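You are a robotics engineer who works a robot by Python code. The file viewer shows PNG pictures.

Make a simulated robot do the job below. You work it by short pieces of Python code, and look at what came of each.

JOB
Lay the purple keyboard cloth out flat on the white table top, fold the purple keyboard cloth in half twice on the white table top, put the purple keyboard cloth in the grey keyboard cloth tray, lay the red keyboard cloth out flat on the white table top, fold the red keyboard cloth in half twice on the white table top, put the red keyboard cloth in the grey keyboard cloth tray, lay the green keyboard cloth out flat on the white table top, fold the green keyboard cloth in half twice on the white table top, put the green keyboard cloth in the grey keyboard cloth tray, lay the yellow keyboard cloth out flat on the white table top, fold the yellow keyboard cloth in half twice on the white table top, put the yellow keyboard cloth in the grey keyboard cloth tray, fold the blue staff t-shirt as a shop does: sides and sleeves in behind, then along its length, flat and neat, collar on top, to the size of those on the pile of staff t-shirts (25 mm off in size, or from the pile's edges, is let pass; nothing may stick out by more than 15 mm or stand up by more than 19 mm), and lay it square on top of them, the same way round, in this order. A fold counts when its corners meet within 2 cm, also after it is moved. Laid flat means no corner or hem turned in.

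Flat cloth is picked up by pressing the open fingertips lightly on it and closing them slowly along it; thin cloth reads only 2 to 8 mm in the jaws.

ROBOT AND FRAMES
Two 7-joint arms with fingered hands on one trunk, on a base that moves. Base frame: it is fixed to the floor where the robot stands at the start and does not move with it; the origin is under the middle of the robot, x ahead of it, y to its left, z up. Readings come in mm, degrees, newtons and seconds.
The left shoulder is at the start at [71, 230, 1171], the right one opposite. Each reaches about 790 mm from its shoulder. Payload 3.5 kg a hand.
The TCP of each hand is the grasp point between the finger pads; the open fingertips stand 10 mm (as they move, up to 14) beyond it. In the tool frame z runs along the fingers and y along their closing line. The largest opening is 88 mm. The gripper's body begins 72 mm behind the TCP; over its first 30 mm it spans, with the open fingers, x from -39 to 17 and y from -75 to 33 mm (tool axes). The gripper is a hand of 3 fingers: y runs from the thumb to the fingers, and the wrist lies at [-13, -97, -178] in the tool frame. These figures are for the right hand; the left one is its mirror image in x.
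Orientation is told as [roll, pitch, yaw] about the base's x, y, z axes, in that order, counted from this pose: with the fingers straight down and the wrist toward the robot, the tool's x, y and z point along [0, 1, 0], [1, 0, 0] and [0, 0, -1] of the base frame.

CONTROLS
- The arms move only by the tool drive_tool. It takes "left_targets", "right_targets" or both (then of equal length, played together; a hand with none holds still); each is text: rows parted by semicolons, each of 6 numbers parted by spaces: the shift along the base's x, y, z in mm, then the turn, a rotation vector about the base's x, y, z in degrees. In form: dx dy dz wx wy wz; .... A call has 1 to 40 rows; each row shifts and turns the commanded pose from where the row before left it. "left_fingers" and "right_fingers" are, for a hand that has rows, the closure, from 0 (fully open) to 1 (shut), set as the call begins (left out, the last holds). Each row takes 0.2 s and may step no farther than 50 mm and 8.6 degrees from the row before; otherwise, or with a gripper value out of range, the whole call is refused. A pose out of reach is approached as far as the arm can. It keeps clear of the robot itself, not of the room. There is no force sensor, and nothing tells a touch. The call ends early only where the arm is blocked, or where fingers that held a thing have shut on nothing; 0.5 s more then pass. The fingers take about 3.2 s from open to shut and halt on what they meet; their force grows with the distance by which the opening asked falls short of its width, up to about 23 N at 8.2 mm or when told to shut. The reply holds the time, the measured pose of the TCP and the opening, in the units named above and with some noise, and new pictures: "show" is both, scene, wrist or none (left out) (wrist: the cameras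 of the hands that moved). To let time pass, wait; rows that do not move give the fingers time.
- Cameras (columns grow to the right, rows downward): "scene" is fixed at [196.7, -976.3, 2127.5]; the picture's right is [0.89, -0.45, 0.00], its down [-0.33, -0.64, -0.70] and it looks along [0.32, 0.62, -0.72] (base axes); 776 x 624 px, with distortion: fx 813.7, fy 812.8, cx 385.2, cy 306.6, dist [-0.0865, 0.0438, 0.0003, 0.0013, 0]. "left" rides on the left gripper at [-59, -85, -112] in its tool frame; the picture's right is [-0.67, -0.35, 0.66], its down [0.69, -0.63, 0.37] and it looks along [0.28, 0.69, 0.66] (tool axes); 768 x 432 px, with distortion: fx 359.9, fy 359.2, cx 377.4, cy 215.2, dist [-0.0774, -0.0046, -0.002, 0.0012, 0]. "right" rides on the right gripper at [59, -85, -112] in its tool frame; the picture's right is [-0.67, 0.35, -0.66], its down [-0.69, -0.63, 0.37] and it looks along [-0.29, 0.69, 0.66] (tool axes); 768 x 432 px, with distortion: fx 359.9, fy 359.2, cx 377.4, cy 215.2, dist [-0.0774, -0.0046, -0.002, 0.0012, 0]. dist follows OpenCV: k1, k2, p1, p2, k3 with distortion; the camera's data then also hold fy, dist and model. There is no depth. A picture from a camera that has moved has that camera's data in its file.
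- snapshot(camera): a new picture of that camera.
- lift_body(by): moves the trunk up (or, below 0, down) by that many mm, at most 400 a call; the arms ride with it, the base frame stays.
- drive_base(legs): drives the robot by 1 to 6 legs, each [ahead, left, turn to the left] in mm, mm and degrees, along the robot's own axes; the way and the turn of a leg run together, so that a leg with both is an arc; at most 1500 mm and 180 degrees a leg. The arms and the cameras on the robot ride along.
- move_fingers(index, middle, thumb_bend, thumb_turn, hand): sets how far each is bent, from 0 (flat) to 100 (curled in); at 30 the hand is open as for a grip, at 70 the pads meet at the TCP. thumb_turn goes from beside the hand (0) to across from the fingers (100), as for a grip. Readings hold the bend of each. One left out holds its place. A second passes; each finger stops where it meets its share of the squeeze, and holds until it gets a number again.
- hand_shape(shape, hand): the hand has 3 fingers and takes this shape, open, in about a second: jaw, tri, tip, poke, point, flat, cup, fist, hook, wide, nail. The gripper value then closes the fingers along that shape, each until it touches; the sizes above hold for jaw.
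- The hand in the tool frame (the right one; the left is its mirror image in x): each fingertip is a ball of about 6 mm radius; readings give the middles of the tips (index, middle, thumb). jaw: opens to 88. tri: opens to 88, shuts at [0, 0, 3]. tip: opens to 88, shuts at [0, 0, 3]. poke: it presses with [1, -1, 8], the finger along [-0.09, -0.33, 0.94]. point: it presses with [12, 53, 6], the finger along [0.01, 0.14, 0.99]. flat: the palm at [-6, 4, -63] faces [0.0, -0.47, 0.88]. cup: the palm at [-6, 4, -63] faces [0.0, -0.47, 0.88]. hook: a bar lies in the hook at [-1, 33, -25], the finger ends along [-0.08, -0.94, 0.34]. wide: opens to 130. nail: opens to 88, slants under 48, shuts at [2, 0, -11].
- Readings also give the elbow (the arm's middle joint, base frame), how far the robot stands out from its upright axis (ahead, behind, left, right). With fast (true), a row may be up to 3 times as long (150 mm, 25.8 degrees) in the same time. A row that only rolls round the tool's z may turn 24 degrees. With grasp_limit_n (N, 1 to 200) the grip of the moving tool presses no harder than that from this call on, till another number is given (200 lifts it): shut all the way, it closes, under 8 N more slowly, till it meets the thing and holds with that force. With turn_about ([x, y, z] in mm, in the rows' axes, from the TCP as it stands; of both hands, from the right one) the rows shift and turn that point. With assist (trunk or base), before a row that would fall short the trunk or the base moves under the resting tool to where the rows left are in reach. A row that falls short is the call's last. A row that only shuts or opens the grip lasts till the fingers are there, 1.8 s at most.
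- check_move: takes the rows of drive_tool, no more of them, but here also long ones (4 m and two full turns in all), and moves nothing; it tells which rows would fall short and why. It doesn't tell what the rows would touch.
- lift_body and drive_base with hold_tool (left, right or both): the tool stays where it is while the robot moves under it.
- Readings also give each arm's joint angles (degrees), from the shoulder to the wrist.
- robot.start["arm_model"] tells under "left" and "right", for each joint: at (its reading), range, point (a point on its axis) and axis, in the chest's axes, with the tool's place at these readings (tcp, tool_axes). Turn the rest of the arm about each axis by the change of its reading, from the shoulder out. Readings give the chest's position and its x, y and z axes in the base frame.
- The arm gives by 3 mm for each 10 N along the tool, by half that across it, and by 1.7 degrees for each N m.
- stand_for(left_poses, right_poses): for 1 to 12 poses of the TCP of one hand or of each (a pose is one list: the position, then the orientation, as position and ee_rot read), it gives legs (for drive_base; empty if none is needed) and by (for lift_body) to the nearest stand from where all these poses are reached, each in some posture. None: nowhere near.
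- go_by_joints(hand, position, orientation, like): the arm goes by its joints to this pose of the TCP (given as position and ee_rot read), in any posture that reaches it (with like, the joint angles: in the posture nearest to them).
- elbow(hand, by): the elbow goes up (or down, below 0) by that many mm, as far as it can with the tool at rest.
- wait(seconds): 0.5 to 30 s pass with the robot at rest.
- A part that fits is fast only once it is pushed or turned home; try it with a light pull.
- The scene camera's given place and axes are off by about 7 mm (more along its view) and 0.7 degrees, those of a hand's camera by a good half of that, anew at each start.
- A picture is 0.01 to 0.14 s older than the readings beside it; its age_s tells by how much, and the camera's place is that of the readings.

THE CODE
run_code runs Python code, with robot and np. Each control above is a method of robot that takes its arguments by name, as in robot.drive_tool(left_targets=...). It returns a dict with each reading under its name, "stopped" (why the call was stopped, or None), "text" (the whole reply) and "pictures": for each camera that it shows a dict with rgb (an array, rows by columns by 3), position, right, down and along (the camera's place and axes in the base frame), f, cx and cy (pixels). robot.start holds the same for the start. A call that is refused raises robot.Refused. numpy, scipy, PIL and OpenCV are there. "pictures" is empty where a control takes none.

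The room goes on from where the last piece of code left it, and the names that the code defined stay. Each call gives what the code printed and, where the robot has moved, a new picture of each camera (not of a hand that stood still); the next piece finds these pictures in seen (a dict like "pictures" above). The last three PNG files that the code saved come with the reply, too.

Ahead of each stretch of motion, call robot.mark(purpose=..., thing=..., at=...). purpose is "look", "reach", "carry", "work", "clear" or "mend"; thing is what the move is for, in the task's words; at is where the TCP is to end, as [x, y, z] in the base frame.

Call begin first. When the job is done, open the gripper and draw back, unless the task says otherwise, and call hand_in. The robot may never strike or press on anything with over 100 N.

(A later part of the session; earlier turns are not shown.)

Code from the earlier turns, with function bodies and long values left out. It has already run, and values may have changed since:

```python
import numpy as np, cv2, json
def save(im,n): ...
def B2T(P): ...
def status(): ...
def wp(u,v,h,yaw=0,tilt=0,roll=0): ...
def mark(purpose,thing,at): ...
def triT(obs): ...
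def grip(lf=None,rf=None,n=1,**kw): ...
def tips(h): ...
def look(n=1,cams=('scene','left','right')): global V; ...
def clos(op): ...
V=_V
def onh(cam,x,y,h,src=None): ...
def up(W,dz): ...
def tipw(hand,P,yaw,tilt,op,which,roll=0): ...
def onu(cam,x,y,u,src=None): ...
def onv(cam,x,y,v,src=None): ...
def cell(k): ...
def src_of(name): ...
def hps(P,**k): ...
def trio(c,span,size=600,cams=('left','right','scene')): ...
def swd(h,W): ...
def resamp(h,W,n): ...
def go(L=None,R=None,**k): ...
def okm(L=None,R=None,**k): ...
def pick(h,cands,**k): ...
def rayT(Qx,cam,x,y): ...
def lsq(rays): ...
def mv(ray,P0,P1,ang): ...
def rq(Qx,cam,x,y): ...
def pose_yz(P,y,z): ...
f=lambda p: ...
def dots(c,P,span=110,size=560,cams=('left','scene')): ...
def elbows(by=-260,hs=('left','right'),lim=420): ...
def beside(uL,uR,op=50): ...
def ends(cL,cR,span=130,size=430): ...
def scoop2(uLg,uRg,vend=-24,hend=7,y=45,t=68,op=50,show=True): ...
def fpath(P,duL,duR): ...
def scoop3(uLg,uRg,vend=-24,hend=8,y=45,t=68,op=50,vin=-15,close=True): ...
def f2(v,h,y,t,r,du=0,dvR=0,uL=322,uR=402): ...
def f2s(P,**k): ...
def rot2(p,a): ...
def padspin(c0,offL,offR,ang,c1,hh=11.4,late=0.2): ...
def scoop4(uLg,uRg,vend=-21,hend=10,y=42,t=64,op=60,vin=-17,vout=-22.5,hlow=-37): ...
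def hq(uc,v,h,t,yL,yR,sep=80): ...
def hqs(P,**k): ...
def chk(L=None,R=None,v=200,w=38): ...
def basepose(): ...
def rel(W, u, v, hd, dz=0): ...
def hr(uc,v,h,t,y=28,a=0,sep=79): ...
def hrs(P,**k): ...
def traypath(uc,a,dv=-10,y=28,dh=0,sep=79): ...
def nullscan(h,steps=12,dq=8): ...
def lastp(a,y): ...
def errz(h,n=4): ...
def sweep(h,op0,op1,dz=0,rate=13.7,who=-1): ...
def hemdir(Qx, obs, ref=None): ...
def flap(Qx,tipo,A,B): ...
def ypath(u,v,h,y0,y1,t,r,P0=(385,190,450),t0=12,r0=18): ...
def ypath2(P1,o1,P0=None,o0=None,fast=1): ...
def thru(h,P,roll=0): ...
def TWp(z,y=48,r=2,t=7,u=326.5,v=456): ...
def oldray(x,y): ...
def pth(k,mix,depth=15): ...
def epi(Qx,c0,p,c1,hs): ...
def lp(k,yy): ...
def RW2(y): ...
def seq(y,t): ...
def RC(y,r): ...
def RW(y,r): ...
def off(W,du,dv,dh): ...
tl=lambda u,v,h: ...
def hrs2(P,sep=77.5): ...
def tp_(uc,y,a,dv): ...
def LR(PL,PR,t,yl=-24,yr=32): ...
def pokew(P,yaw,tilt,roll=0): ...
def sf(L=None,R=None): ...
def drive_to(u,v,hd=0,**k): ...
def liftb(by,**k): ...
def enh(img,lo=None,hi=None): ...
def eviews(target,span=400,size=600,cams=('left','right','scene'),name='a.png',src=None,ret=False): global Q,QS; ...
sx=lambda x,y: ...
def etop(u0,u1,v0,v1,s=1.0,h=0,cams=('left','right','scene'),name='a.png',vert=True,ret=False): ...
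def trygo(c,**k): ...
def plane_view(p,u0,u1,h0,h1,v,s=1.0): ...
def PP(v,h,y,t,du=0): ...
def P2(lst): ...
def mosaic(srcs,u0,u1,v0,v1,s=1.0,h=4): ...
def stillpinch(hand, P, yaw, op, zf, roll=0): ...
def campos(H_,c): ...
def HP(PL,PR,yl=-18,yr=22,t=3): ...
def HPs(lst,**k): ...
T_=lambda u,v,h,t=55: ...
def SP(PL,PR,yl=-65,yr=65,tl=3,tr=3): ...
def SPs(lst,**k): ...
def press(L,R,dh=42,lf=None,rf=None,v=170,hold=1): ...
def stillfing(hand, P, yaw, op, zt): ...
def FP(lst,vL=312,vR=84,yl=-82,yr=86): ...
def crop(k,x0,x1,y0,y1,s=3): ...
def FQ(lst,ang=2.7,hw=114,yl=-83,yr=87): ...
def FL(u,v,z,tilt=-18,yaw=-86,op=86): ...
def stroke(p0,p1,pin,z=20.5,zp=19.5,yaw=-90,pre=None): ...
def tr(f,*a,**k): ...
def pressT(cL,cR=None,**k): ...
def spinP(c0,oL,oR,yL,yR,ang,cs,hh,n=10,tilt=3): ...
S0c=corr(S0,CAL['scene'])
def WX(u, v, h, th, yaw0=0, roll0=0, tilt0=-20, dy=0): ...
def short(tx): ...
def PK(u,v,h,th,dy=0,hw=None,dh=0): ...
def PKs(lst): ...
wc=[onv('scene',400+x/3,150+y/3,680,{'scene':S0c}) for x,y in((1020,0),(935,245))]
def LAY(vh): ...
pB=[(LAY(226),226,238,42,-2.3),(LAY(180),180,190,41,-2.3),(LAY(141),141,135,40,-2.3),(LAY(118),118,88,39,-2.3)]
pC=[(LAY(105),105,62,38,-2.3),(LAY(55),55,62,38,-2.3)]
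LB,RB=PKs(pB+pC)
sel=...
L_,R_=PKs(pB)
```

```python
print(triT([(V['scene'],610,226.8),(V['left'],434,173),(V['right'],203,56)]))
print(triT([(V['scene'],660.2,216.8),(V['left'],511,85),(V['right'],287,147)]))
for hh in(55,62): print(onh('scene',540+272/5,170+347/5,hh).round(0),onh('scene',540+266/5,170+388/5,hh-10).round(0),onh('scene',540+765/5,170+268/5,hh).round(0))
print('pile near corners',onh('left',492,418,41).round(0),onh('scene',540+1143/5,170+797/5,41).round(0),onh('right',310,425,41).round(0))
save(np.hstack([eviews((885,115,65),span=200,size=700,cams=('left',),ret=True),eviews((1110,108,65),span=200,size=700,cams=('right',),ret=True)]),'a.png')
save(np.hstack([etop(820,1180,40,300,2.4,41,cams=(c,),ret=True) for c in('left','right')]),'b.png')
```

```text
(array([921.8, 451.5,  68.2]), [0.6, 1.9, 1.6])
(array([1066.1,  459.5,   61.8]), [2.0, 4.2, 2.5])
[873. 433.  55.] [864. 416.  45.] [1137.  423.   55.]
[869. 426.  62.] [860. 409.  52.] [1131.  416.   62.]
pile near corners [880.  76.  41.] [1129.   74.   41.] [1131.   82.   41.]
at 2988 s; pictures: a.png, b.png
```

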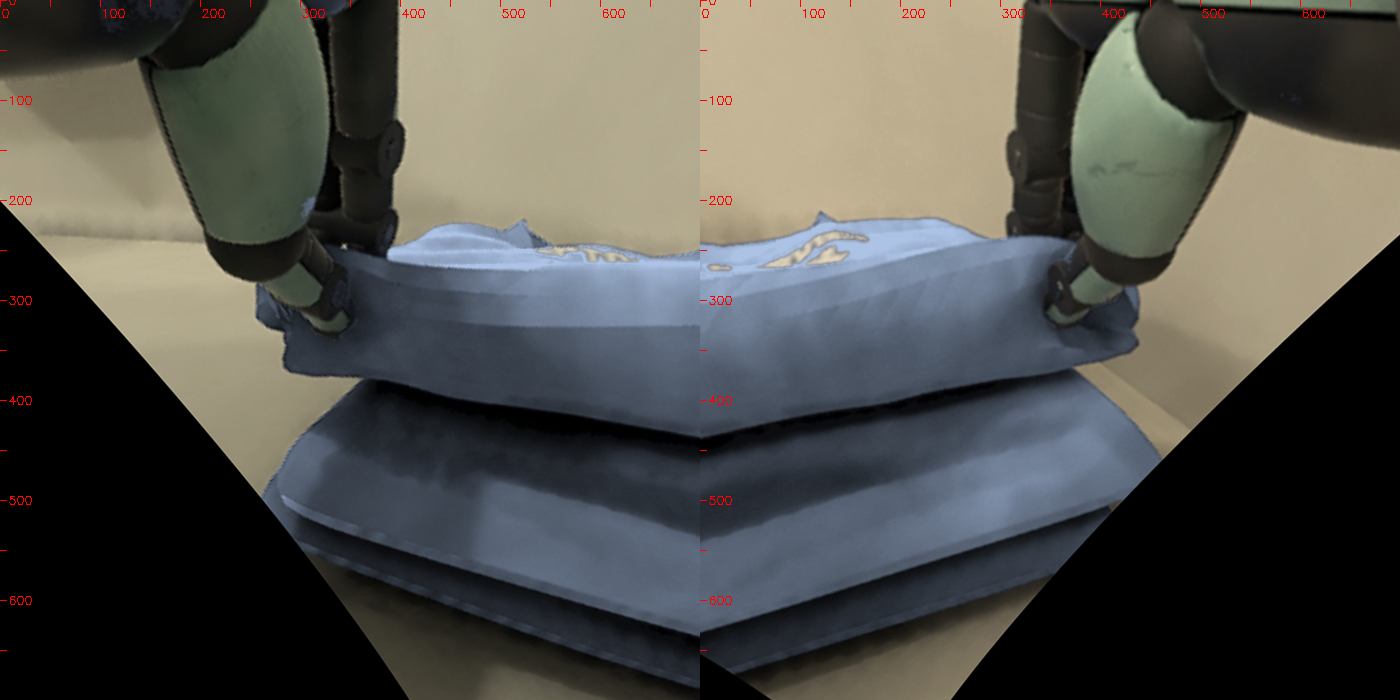

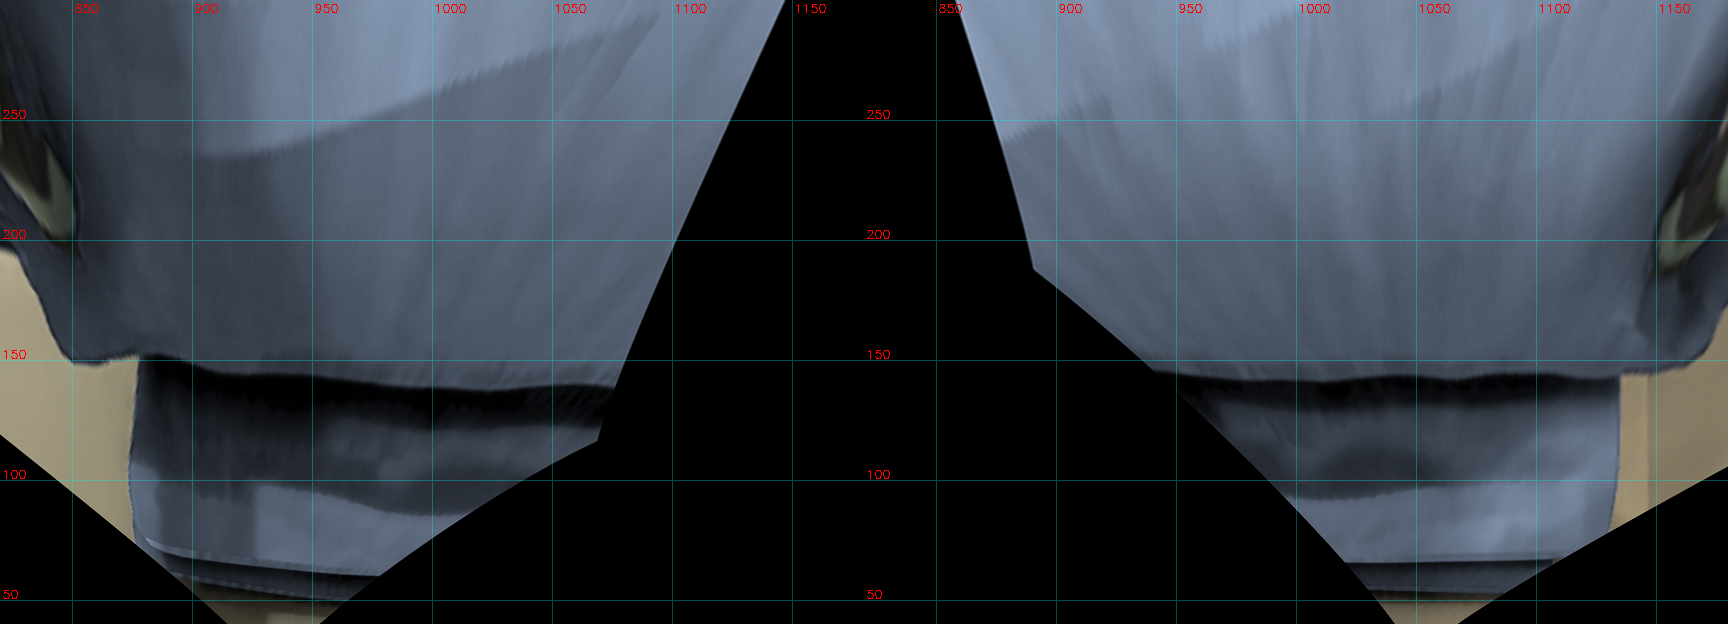

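```python
L_,R_=PKs([(1004,96,86,38,-2.0),(1005,88,62,38,-2.0)])
trygo([(L_,R_)],v=35,w=20,hold=2)
status(); print(tips('left'),tips('right')); look(3)
save(np.hstack([eviews((888,95,50),span=200,size=700,cams=('left',),ret=True),eviews((1115,85,50),span=200,size=700,cams=('right',),ret=True)]),'a.png')
etop(800,1220,0,500,2.0,56,cams=('scene',),name='c.png')
```

```text
left T [887.8  91.7  62.7] ytr [-9.2 37.7  6.7] open 0.0 err [ 0.2 -0.4  0.7] elbow [608.9  34.2 181. ] q [  71.   -6.  -82.   80.   53. -156.  163.]
right T [1121.6   83.8   60.6] ytr [-2.  37.8  0.1] open 0.0 err [-0.8 -0.1  0.1] elbow [1132.  -381.6  218. ] q [ 11.  70. -21. 108.  -4. -10.  75.]
t 2992.9 base [ 611.5 -299.1] -20.8 chest [ 622.2 -275.6  340.2] bow 10.1 [-199.0, 256.0] stopped None
[[892.8  94.6  61.3]
 [880.3  94.3  59.7]
 [888.4  83.4  51.9]] [[1116.2   89.8   59.8]
 [1131.5   88.7   58.6]
 [1120.9   78.2   52.4]]
at 2994 s; pictures: scene, right, left, a.png, c.png
```

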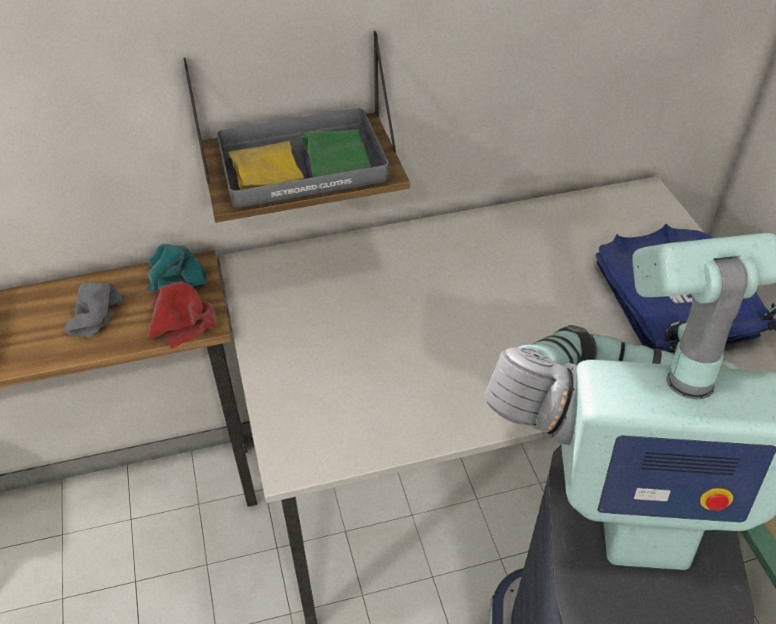

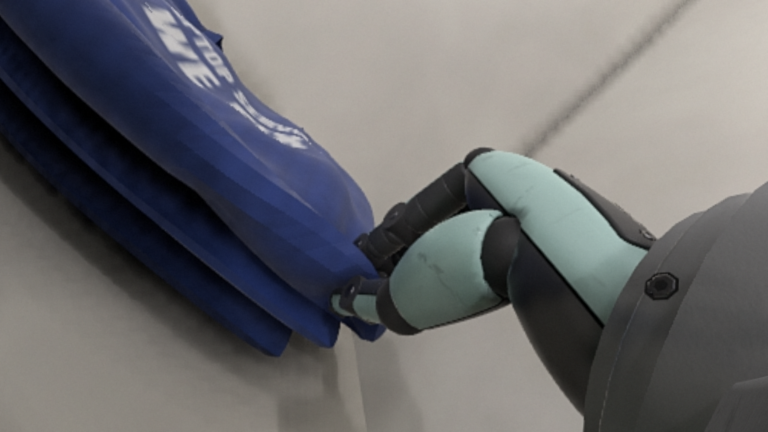

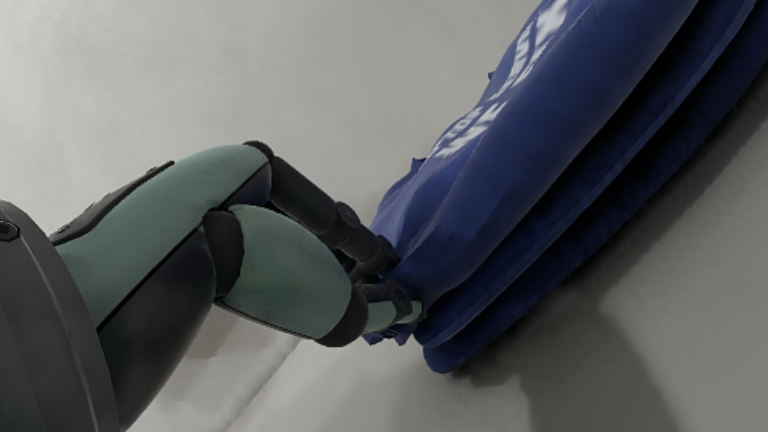

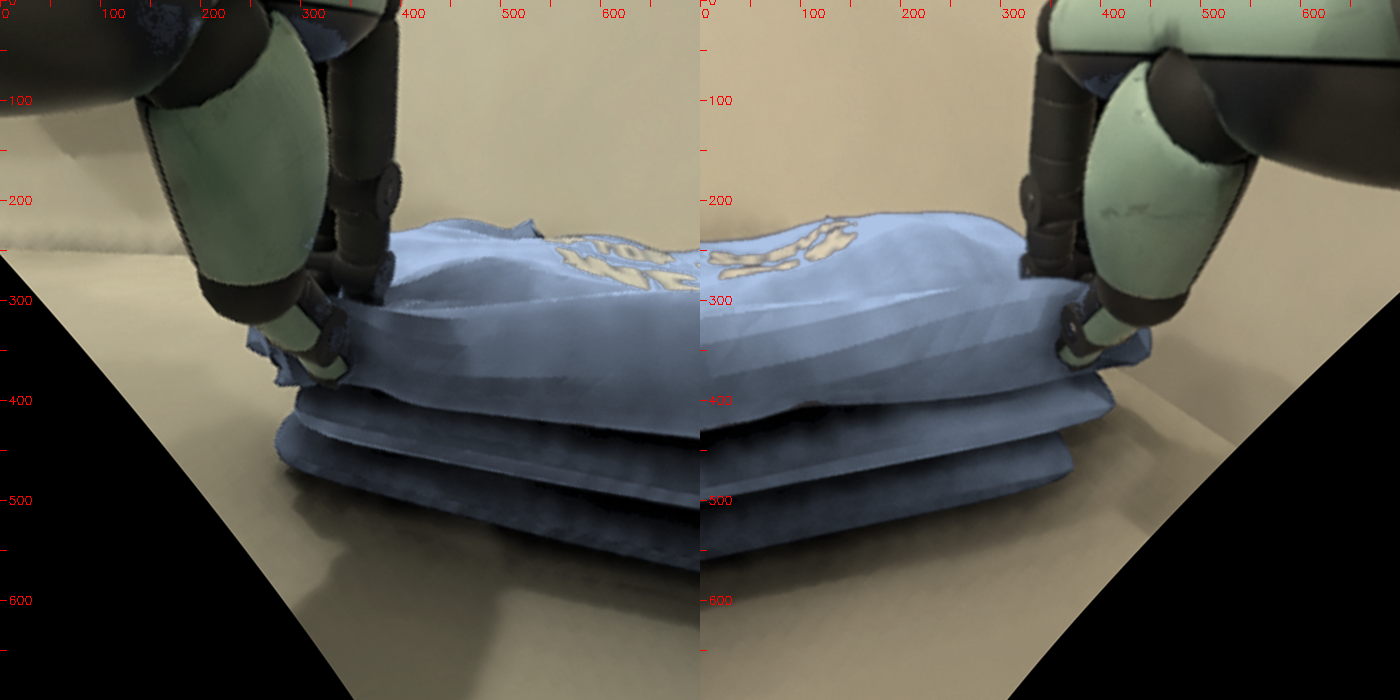

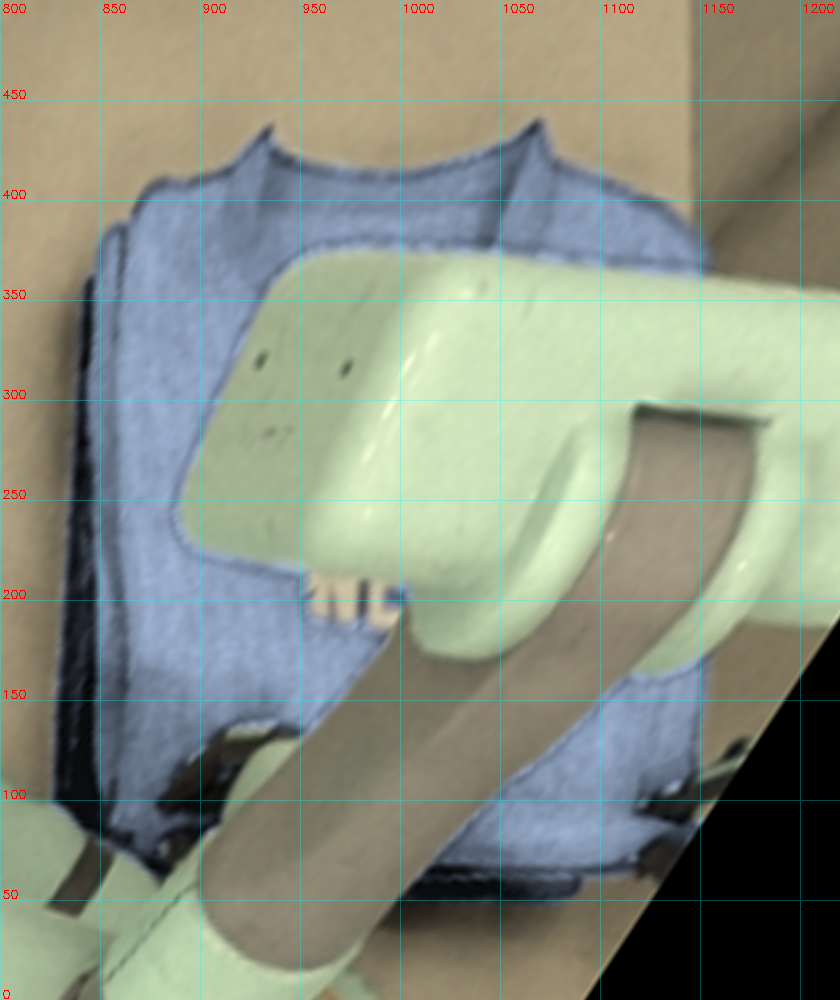

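```python
mark('clear','blue staff t-shirt',(1120,60,130))
tr(grip,clos(34),clos(34),4)
L_,R_=PKs([(1004,70,64,38,-2.0),(1003,45,72,36,-2.0)])
trygo([(L_,R_)],v=50,hold=1)
look(2); A=np.hstack([eviews((900,90,50),span=200,size=700,cams=('left',),ret=True),eviews((1105,82,50),span=200,size=700,cams=('right',),ret=True)])
trygo([([wp(870,60,120,-20,25,0),wp(850,130,170,y,10,0)],[wp(1125,55,120,5,25,0),wp(1150,130,170,yr,10,0)]) for y,yr in((-45,35),(-55,25),(-35,20))],v=120,hold=1)
status(); look(3)
save(A,'b.png')
save(np.hstack([etop(820,1190,30,470,2.3,58,cams=(c,),ret=True) for c in('left','right')]),'a.png')
etop(800,1220,0,500,2.0,56,cams=('scene',),name='c.png')
```

```text
left T [849.5 129.8 169.3] ytr [-44.8  10.    0.2] open 34.9 err [-0.5 -0.2 -0.7] elbow [489.7 145.2 256. ] q [  78.   26.  -58.  112.   67. -108.  100.]
right T [1150.   129.4  170. ] ytr [34.9 10.   0.2] open 34.6 err [ 0.  -0.6  0. ] elbow [1136.4 -217.2  443. ] q [ 111.   78. -125.   76.  -19.   52.   83.]
t 3000.5 base [ 611.5 -299.1] -20.8 chest [ 622.5 -273.8  339.8] bow 10.2 [-199.0, 256.0] stopped None
at 3000 s; pictures: scene, right, left, b.png, a.png, c.png
```

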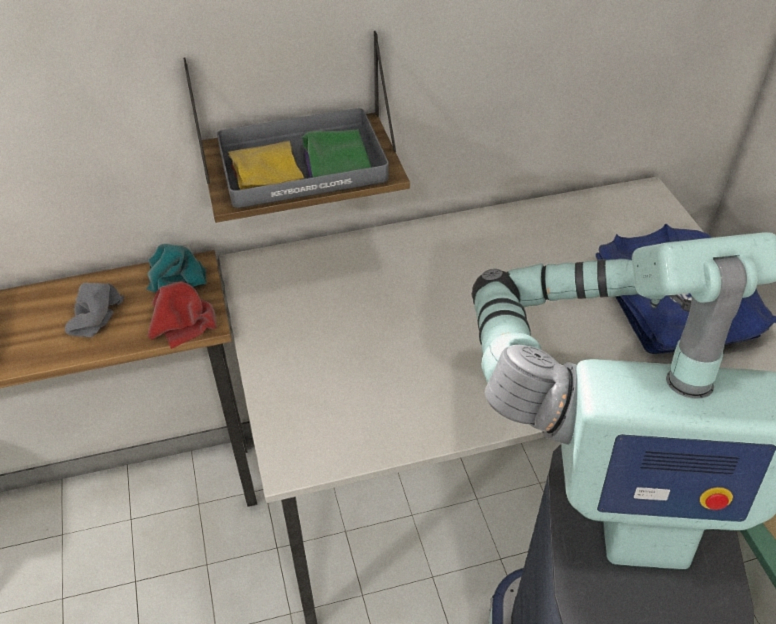

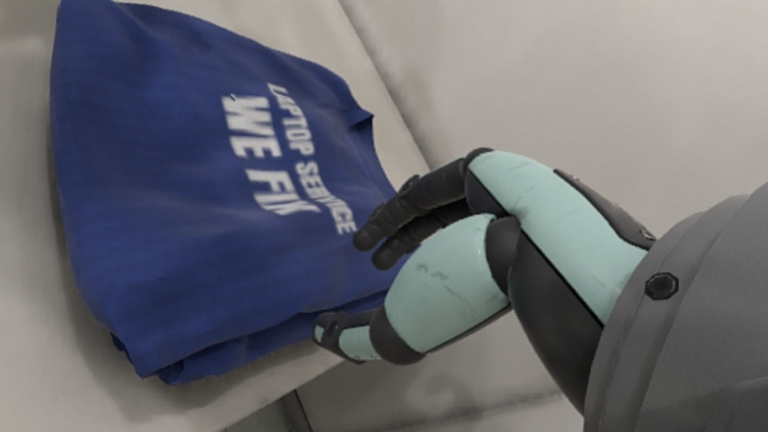

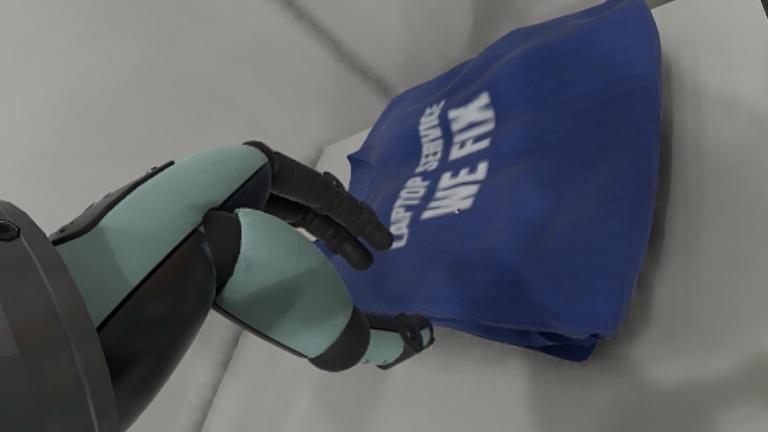

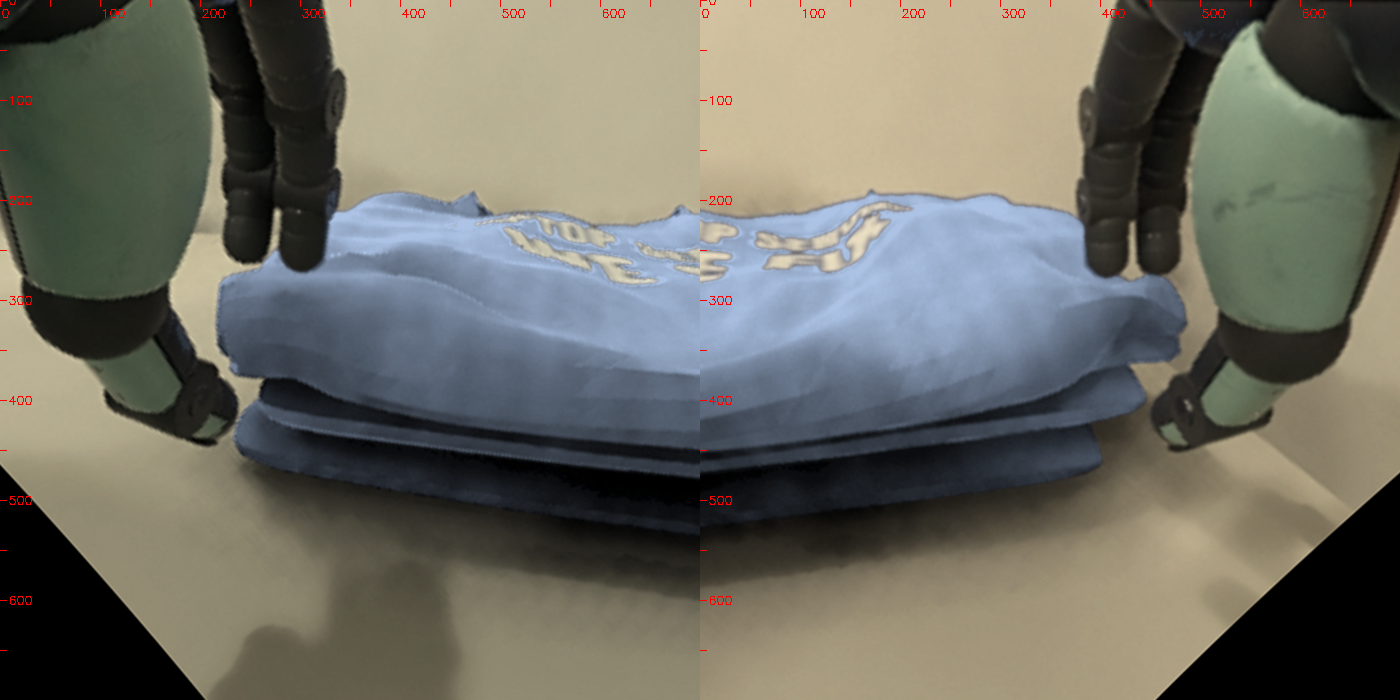

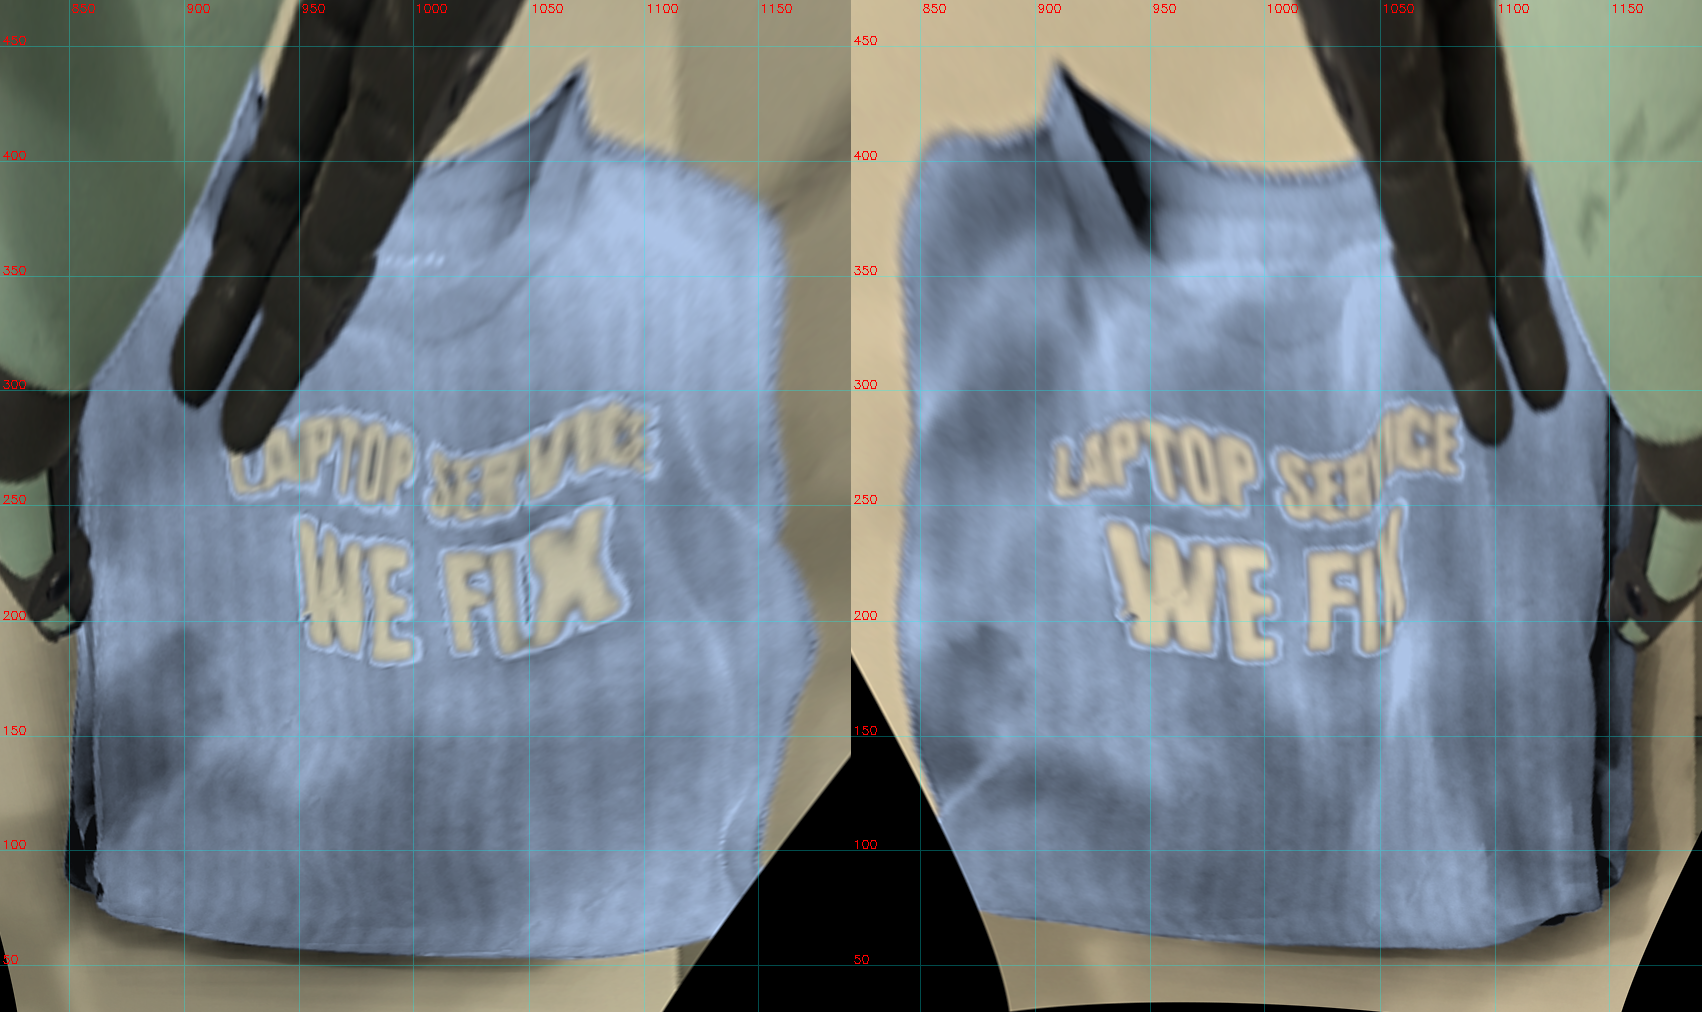

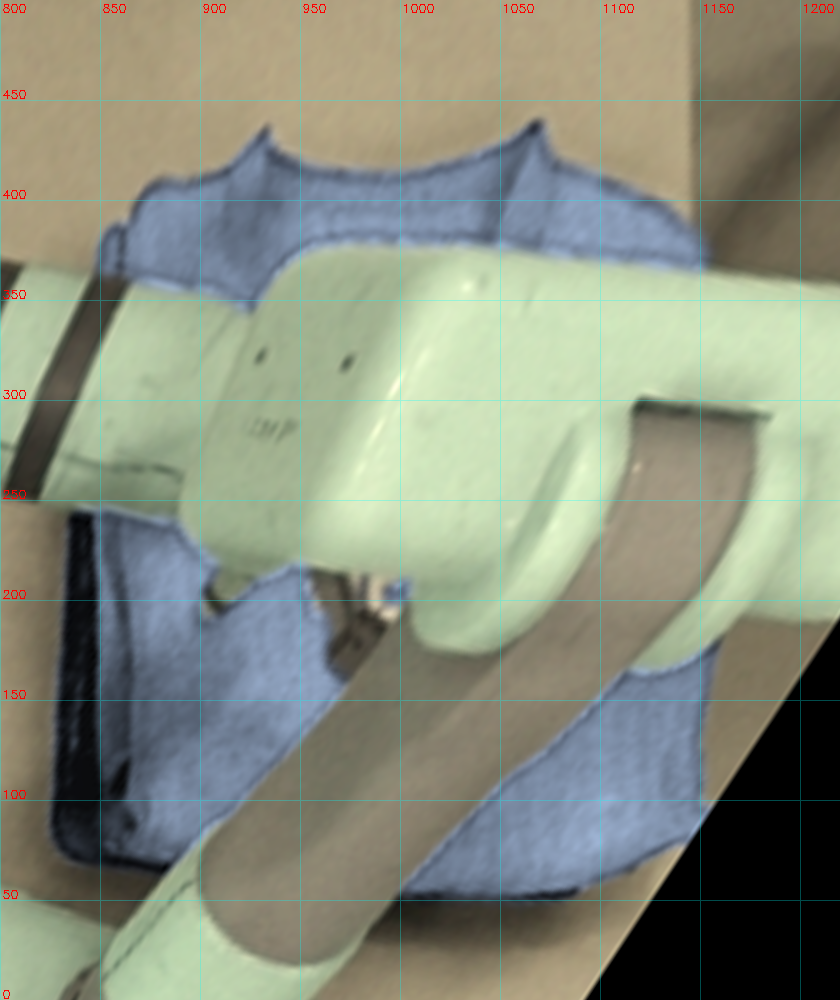

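```python
Vp1=V
mark('reach','blue staff t-shirt',(1180,200,100))
drive_to(630,-200,0,turn_first=True); status()
trygo([([wp(800,y1,110,-88,14,0)],[wp(1195,y1,110,y,t,0)]) for y1,y,t in((250,85,14),(230,80,12),(210,75,10),(200,65,8))],lf=clos(10),rf=clos(10),v=140,hold=1)
status(); look(3); Vp2=V
for c in('left','right'): print(B2T(V[c]['position']).round(0),B2T(Vp1[c]['position']).round(0))
save(np.hstack([etop(820,1190,30,470,2.3,52,cams=(c,),ret=True) for c in('left','right')]),'a.png')
save(np.vstack([eviews((862,190,45),span=330,size=900,cams=('left',),ret=True)[250:650],eviews((1150,190,45),span=330,size=900,cams=('right',),ret=True)[250:650]]),'b.png')
```

```text
left T [702.9 287.2 169.7] ytr [-24.2  10.    0.3] open 34.9 err [0. 0. 0.] elbow [360.9 174.5 256. ] q [  78.   26.  -58.  112.   67. -108.  100.]
right T [983.8 392.7 169.6] ytr [55.5 10.   0.2] open 34.6 err [0. 0. 0.] elbow [1093.2   62.9  443. ] q [ 111.   79. -125.   76.  -19.   51.   83.]
t 3003.4 base [ 629.2 -200.8] -0.4 chest [ 632.5 -170.2  339.7] bow 10.2 [-198.0, 256.0] stopped None
0 right hand would fall short: row 11 (row 11: the arm is stretched; short by 8.0 mm and 1.0 degrees; the last pose is in reach with the trunk moved by -50.0 mm; with assist the robot looks for a place from which the rows are in reach)
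fallback 1
left T [799.5 230.1 109.9] ytr [-87.8  14.2   0. ] open 11.3 err [-0.5  0.1 -0.1] elbow [382.  166.6 230. ] q [ 75.  21. -62.  94.  88. -56.   7.]
right T [1194.8  230.   109.6] ytr [79.8 12.  -0.1] open 9.1 err [-0.2 -0.  -0.4] elbow [1133.8   25.4  367. ] q [  81.   84. -122.   41.  -36.  116.   12.]
t 3006.2 base [ 629.1 -201. ] -0.4 chest [ 632.8 -171.   339.8] bow 10.2 [-198.0, 256.0] stopped None
[689. 164. 200.] [818.  10. 268.]
[1289.  152.  204.] [1162.   10.  269.]
at 3006 s; pictures: scene, right, left, a.png, b.png
```

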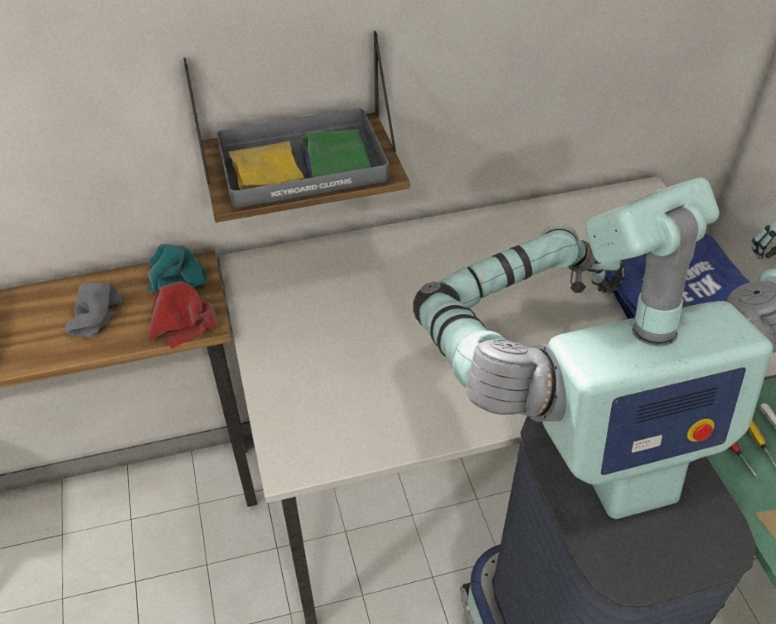

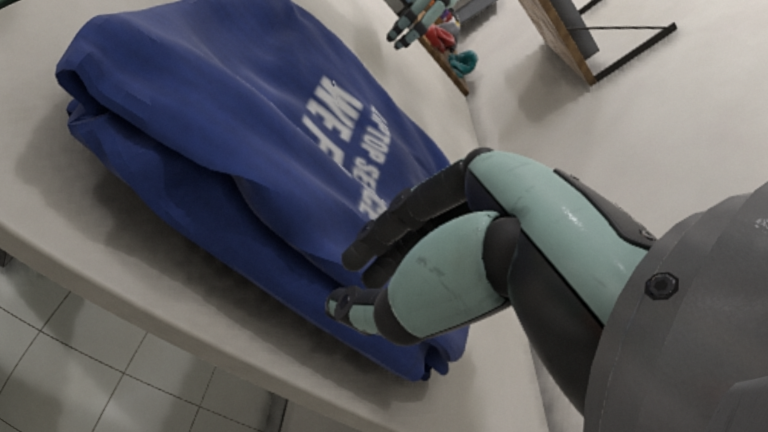

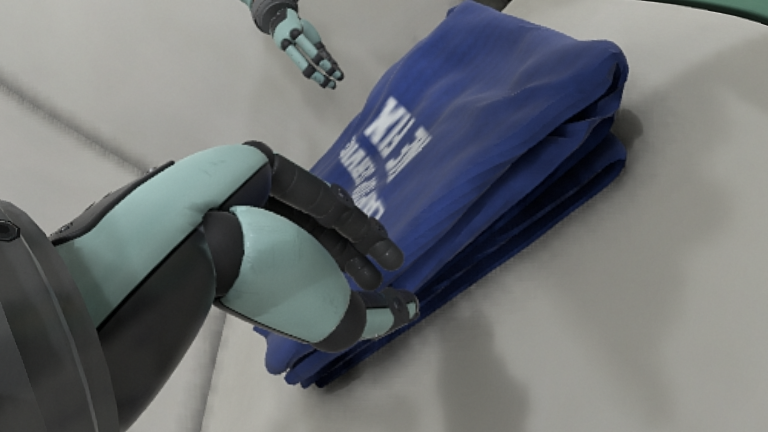

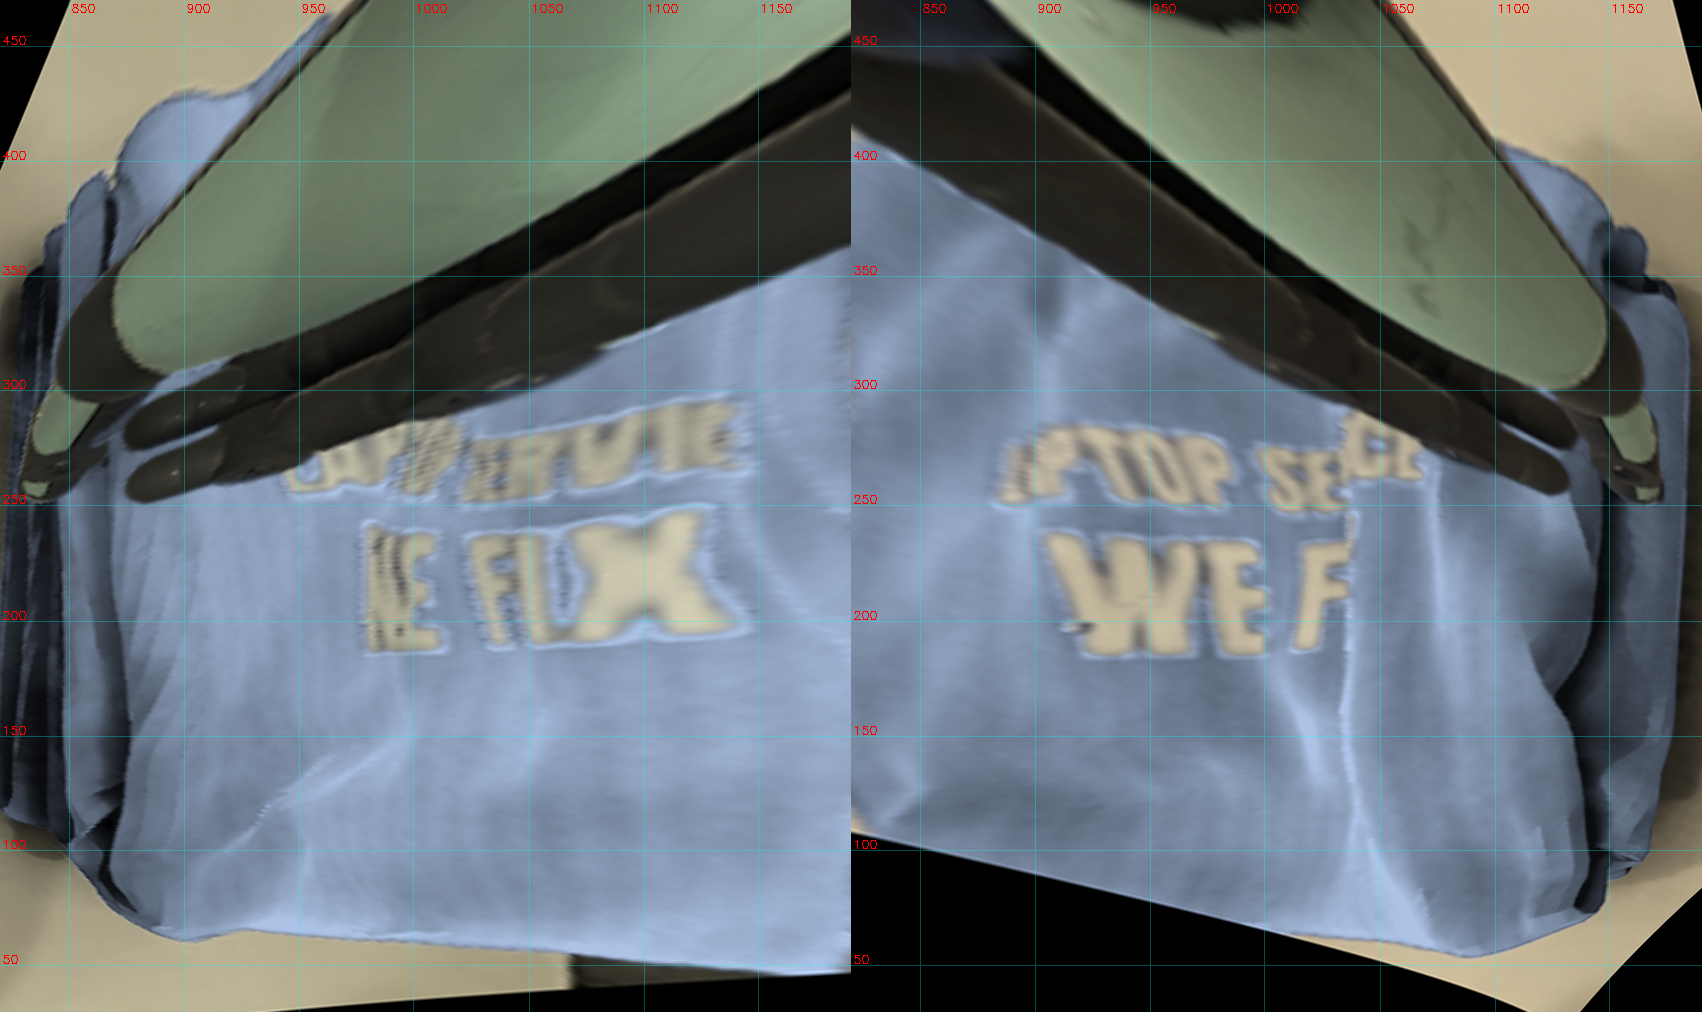

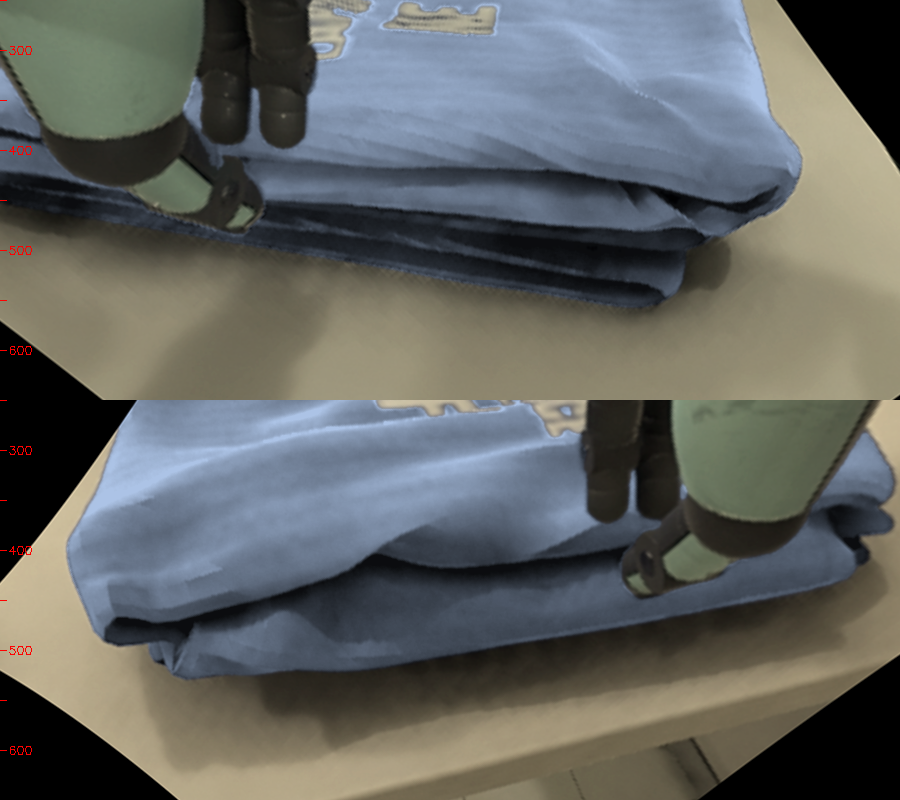

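```python
mark('mend','blue staff t-shirt',(1095,358,58))
trygo([([wp(830,250,150,-70,12,0)],[wp(1150,230,150,50,12,0)])],v=120)
drive_to(606,-220,-21,hold_tool='both'); status()
sel=None
for yl,tl,yr,t2 in((-45,6,10,6),(-55,8,10,10),(-60,14,5,14),(-65,20,0,20)):
    PL=tipw('left',(912,345,55.5),yl,tl,8,'thumb'); PR=tipw('right',(1097,335,55.0),yr,t2,8,'thumb')
    ok,n,tx=chk([up(PL,45),PL,off(PL,1,25,-3),off(PL,1,25,50)],[up(PR,45),PR,off(PR,1,25,-3),off(PR,1,25,50)],150); print(yl,tl,ok,'' if ok else short(tx))
    if ok: sel=(PL,PR); break
assert sel
go(L=up(PL,45),R=up(PR,45),lf=clos(8),rf=clos(8),v=150,hold=1); e0=(errz('left'),errz('right'))
look(2); Vp3=V; save(np.hstack([etop(820,1190,200,470,2.3,56,cams=(c,),ret=True) for c in('left','right')]),'a.png')
go(L=[up(PL,12),PL],R=[up(PR,12),PR],v=[60,25],hold=1)
print(e0,errz('left'),errz('right')); print(tips('left'),tips('right'))
```

```text
left T [827.2 251.2 149.7] ytr [-69.6  12.   -0.2] open 11.3 err [0. 0. 0.] elbow [413.8 234.6 259. ] q [ 74.  39. -57. 108.  68. -69.  54.]
right T [1147.1  233.9  149.4] ytr [50.4 12.   0.2] open 9.1 err [0. 0. 0.] elbow [1123.9  -83.9  395. ] q [  98.   68. -113.   54.  -26.   76.   62.]
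t 3012.0 base [ 610.7 -218.4] -20.6 chest [ 618.3 -191.6  340.2] bow 10.2 [-199.0, 256.0] stopped None
-45 6 True 
(array([-0.1, -0.1,  0.1]), array([-0.1,  0. ,  0.1])) [-0.6  0.3  0.3] [-0.7 -0.2  1.1]
[[929.4 356.1  58.3]
 [919.5 366.4  57. ]
 [911.1 344.9  56. ]] [[1088.   353.6   58.1]
 [1101.9  357.2   57.1]
 [1096.7  334.8   56.8]]
at 3016 s; pictures: scene, right, left, a.png
```

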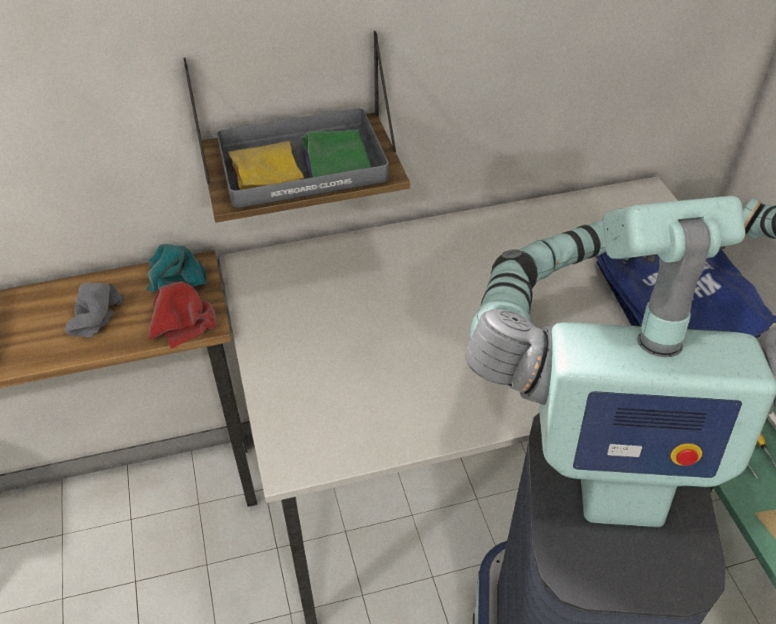

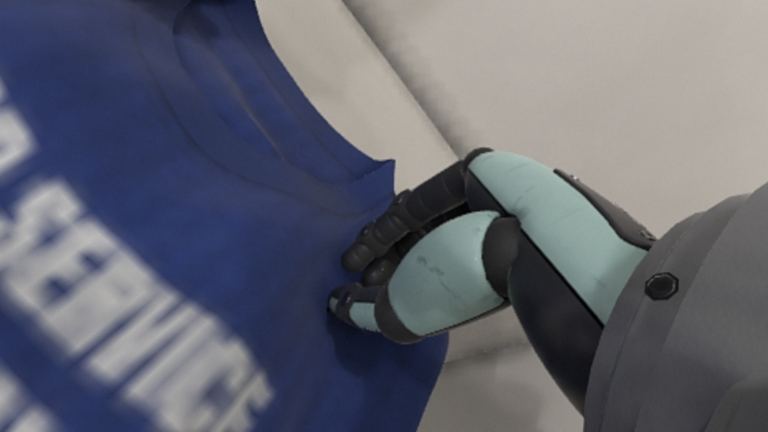

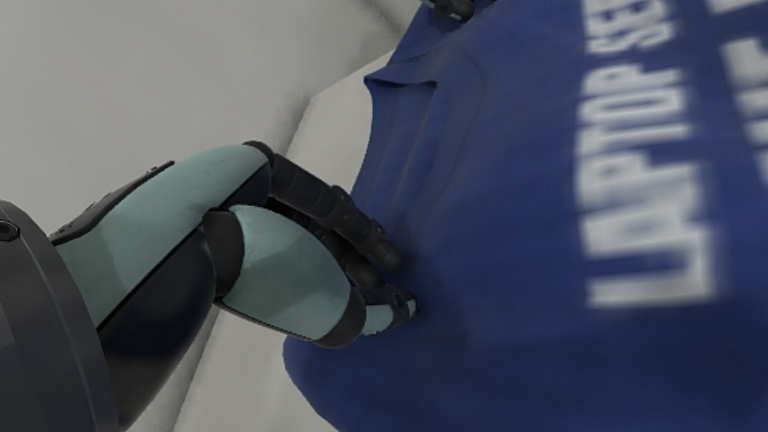

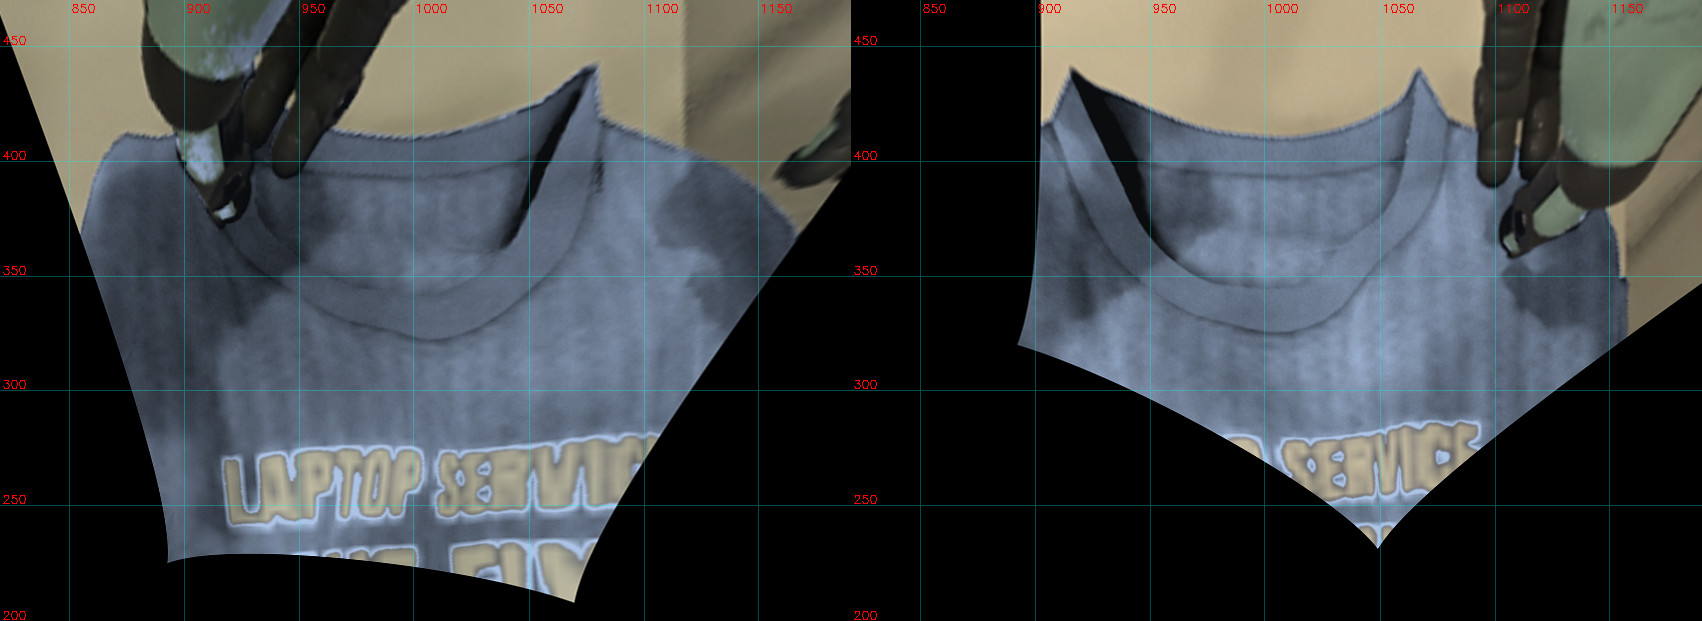

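```python
go(L=up(PL,-2.6),R=up(PR,-0.9),v=15,hold=1); print(errz('left'),errz('right'))
look(4,cams=('scene','left','right')); Va=V; A=crop('scene',580,776,230,350,6)
tr(go,L=off(PL,0.5,14,-3.0),R=off(PR,0.5,14,-1.3),v=15,hold=1); print(errz('left'),errz('right'))
look(4); B=crop('scene',580,776,230,350,6)
save(np.vstack([A,B]),'b.png')
save(np.hstack([etop(820,1190,200,470,2.3,56,cams=(c,),ret=True) for c in('left','right')]),'a.png')
```

```text
[-0.9 -0.7  0.6] [-1.1 -0.1  1.2]
[ 0.  -0.3  0.6] [-0.5 -0.6  0.5]
at 3021 s; pictures: scene, right, left, b.png, a.png
```

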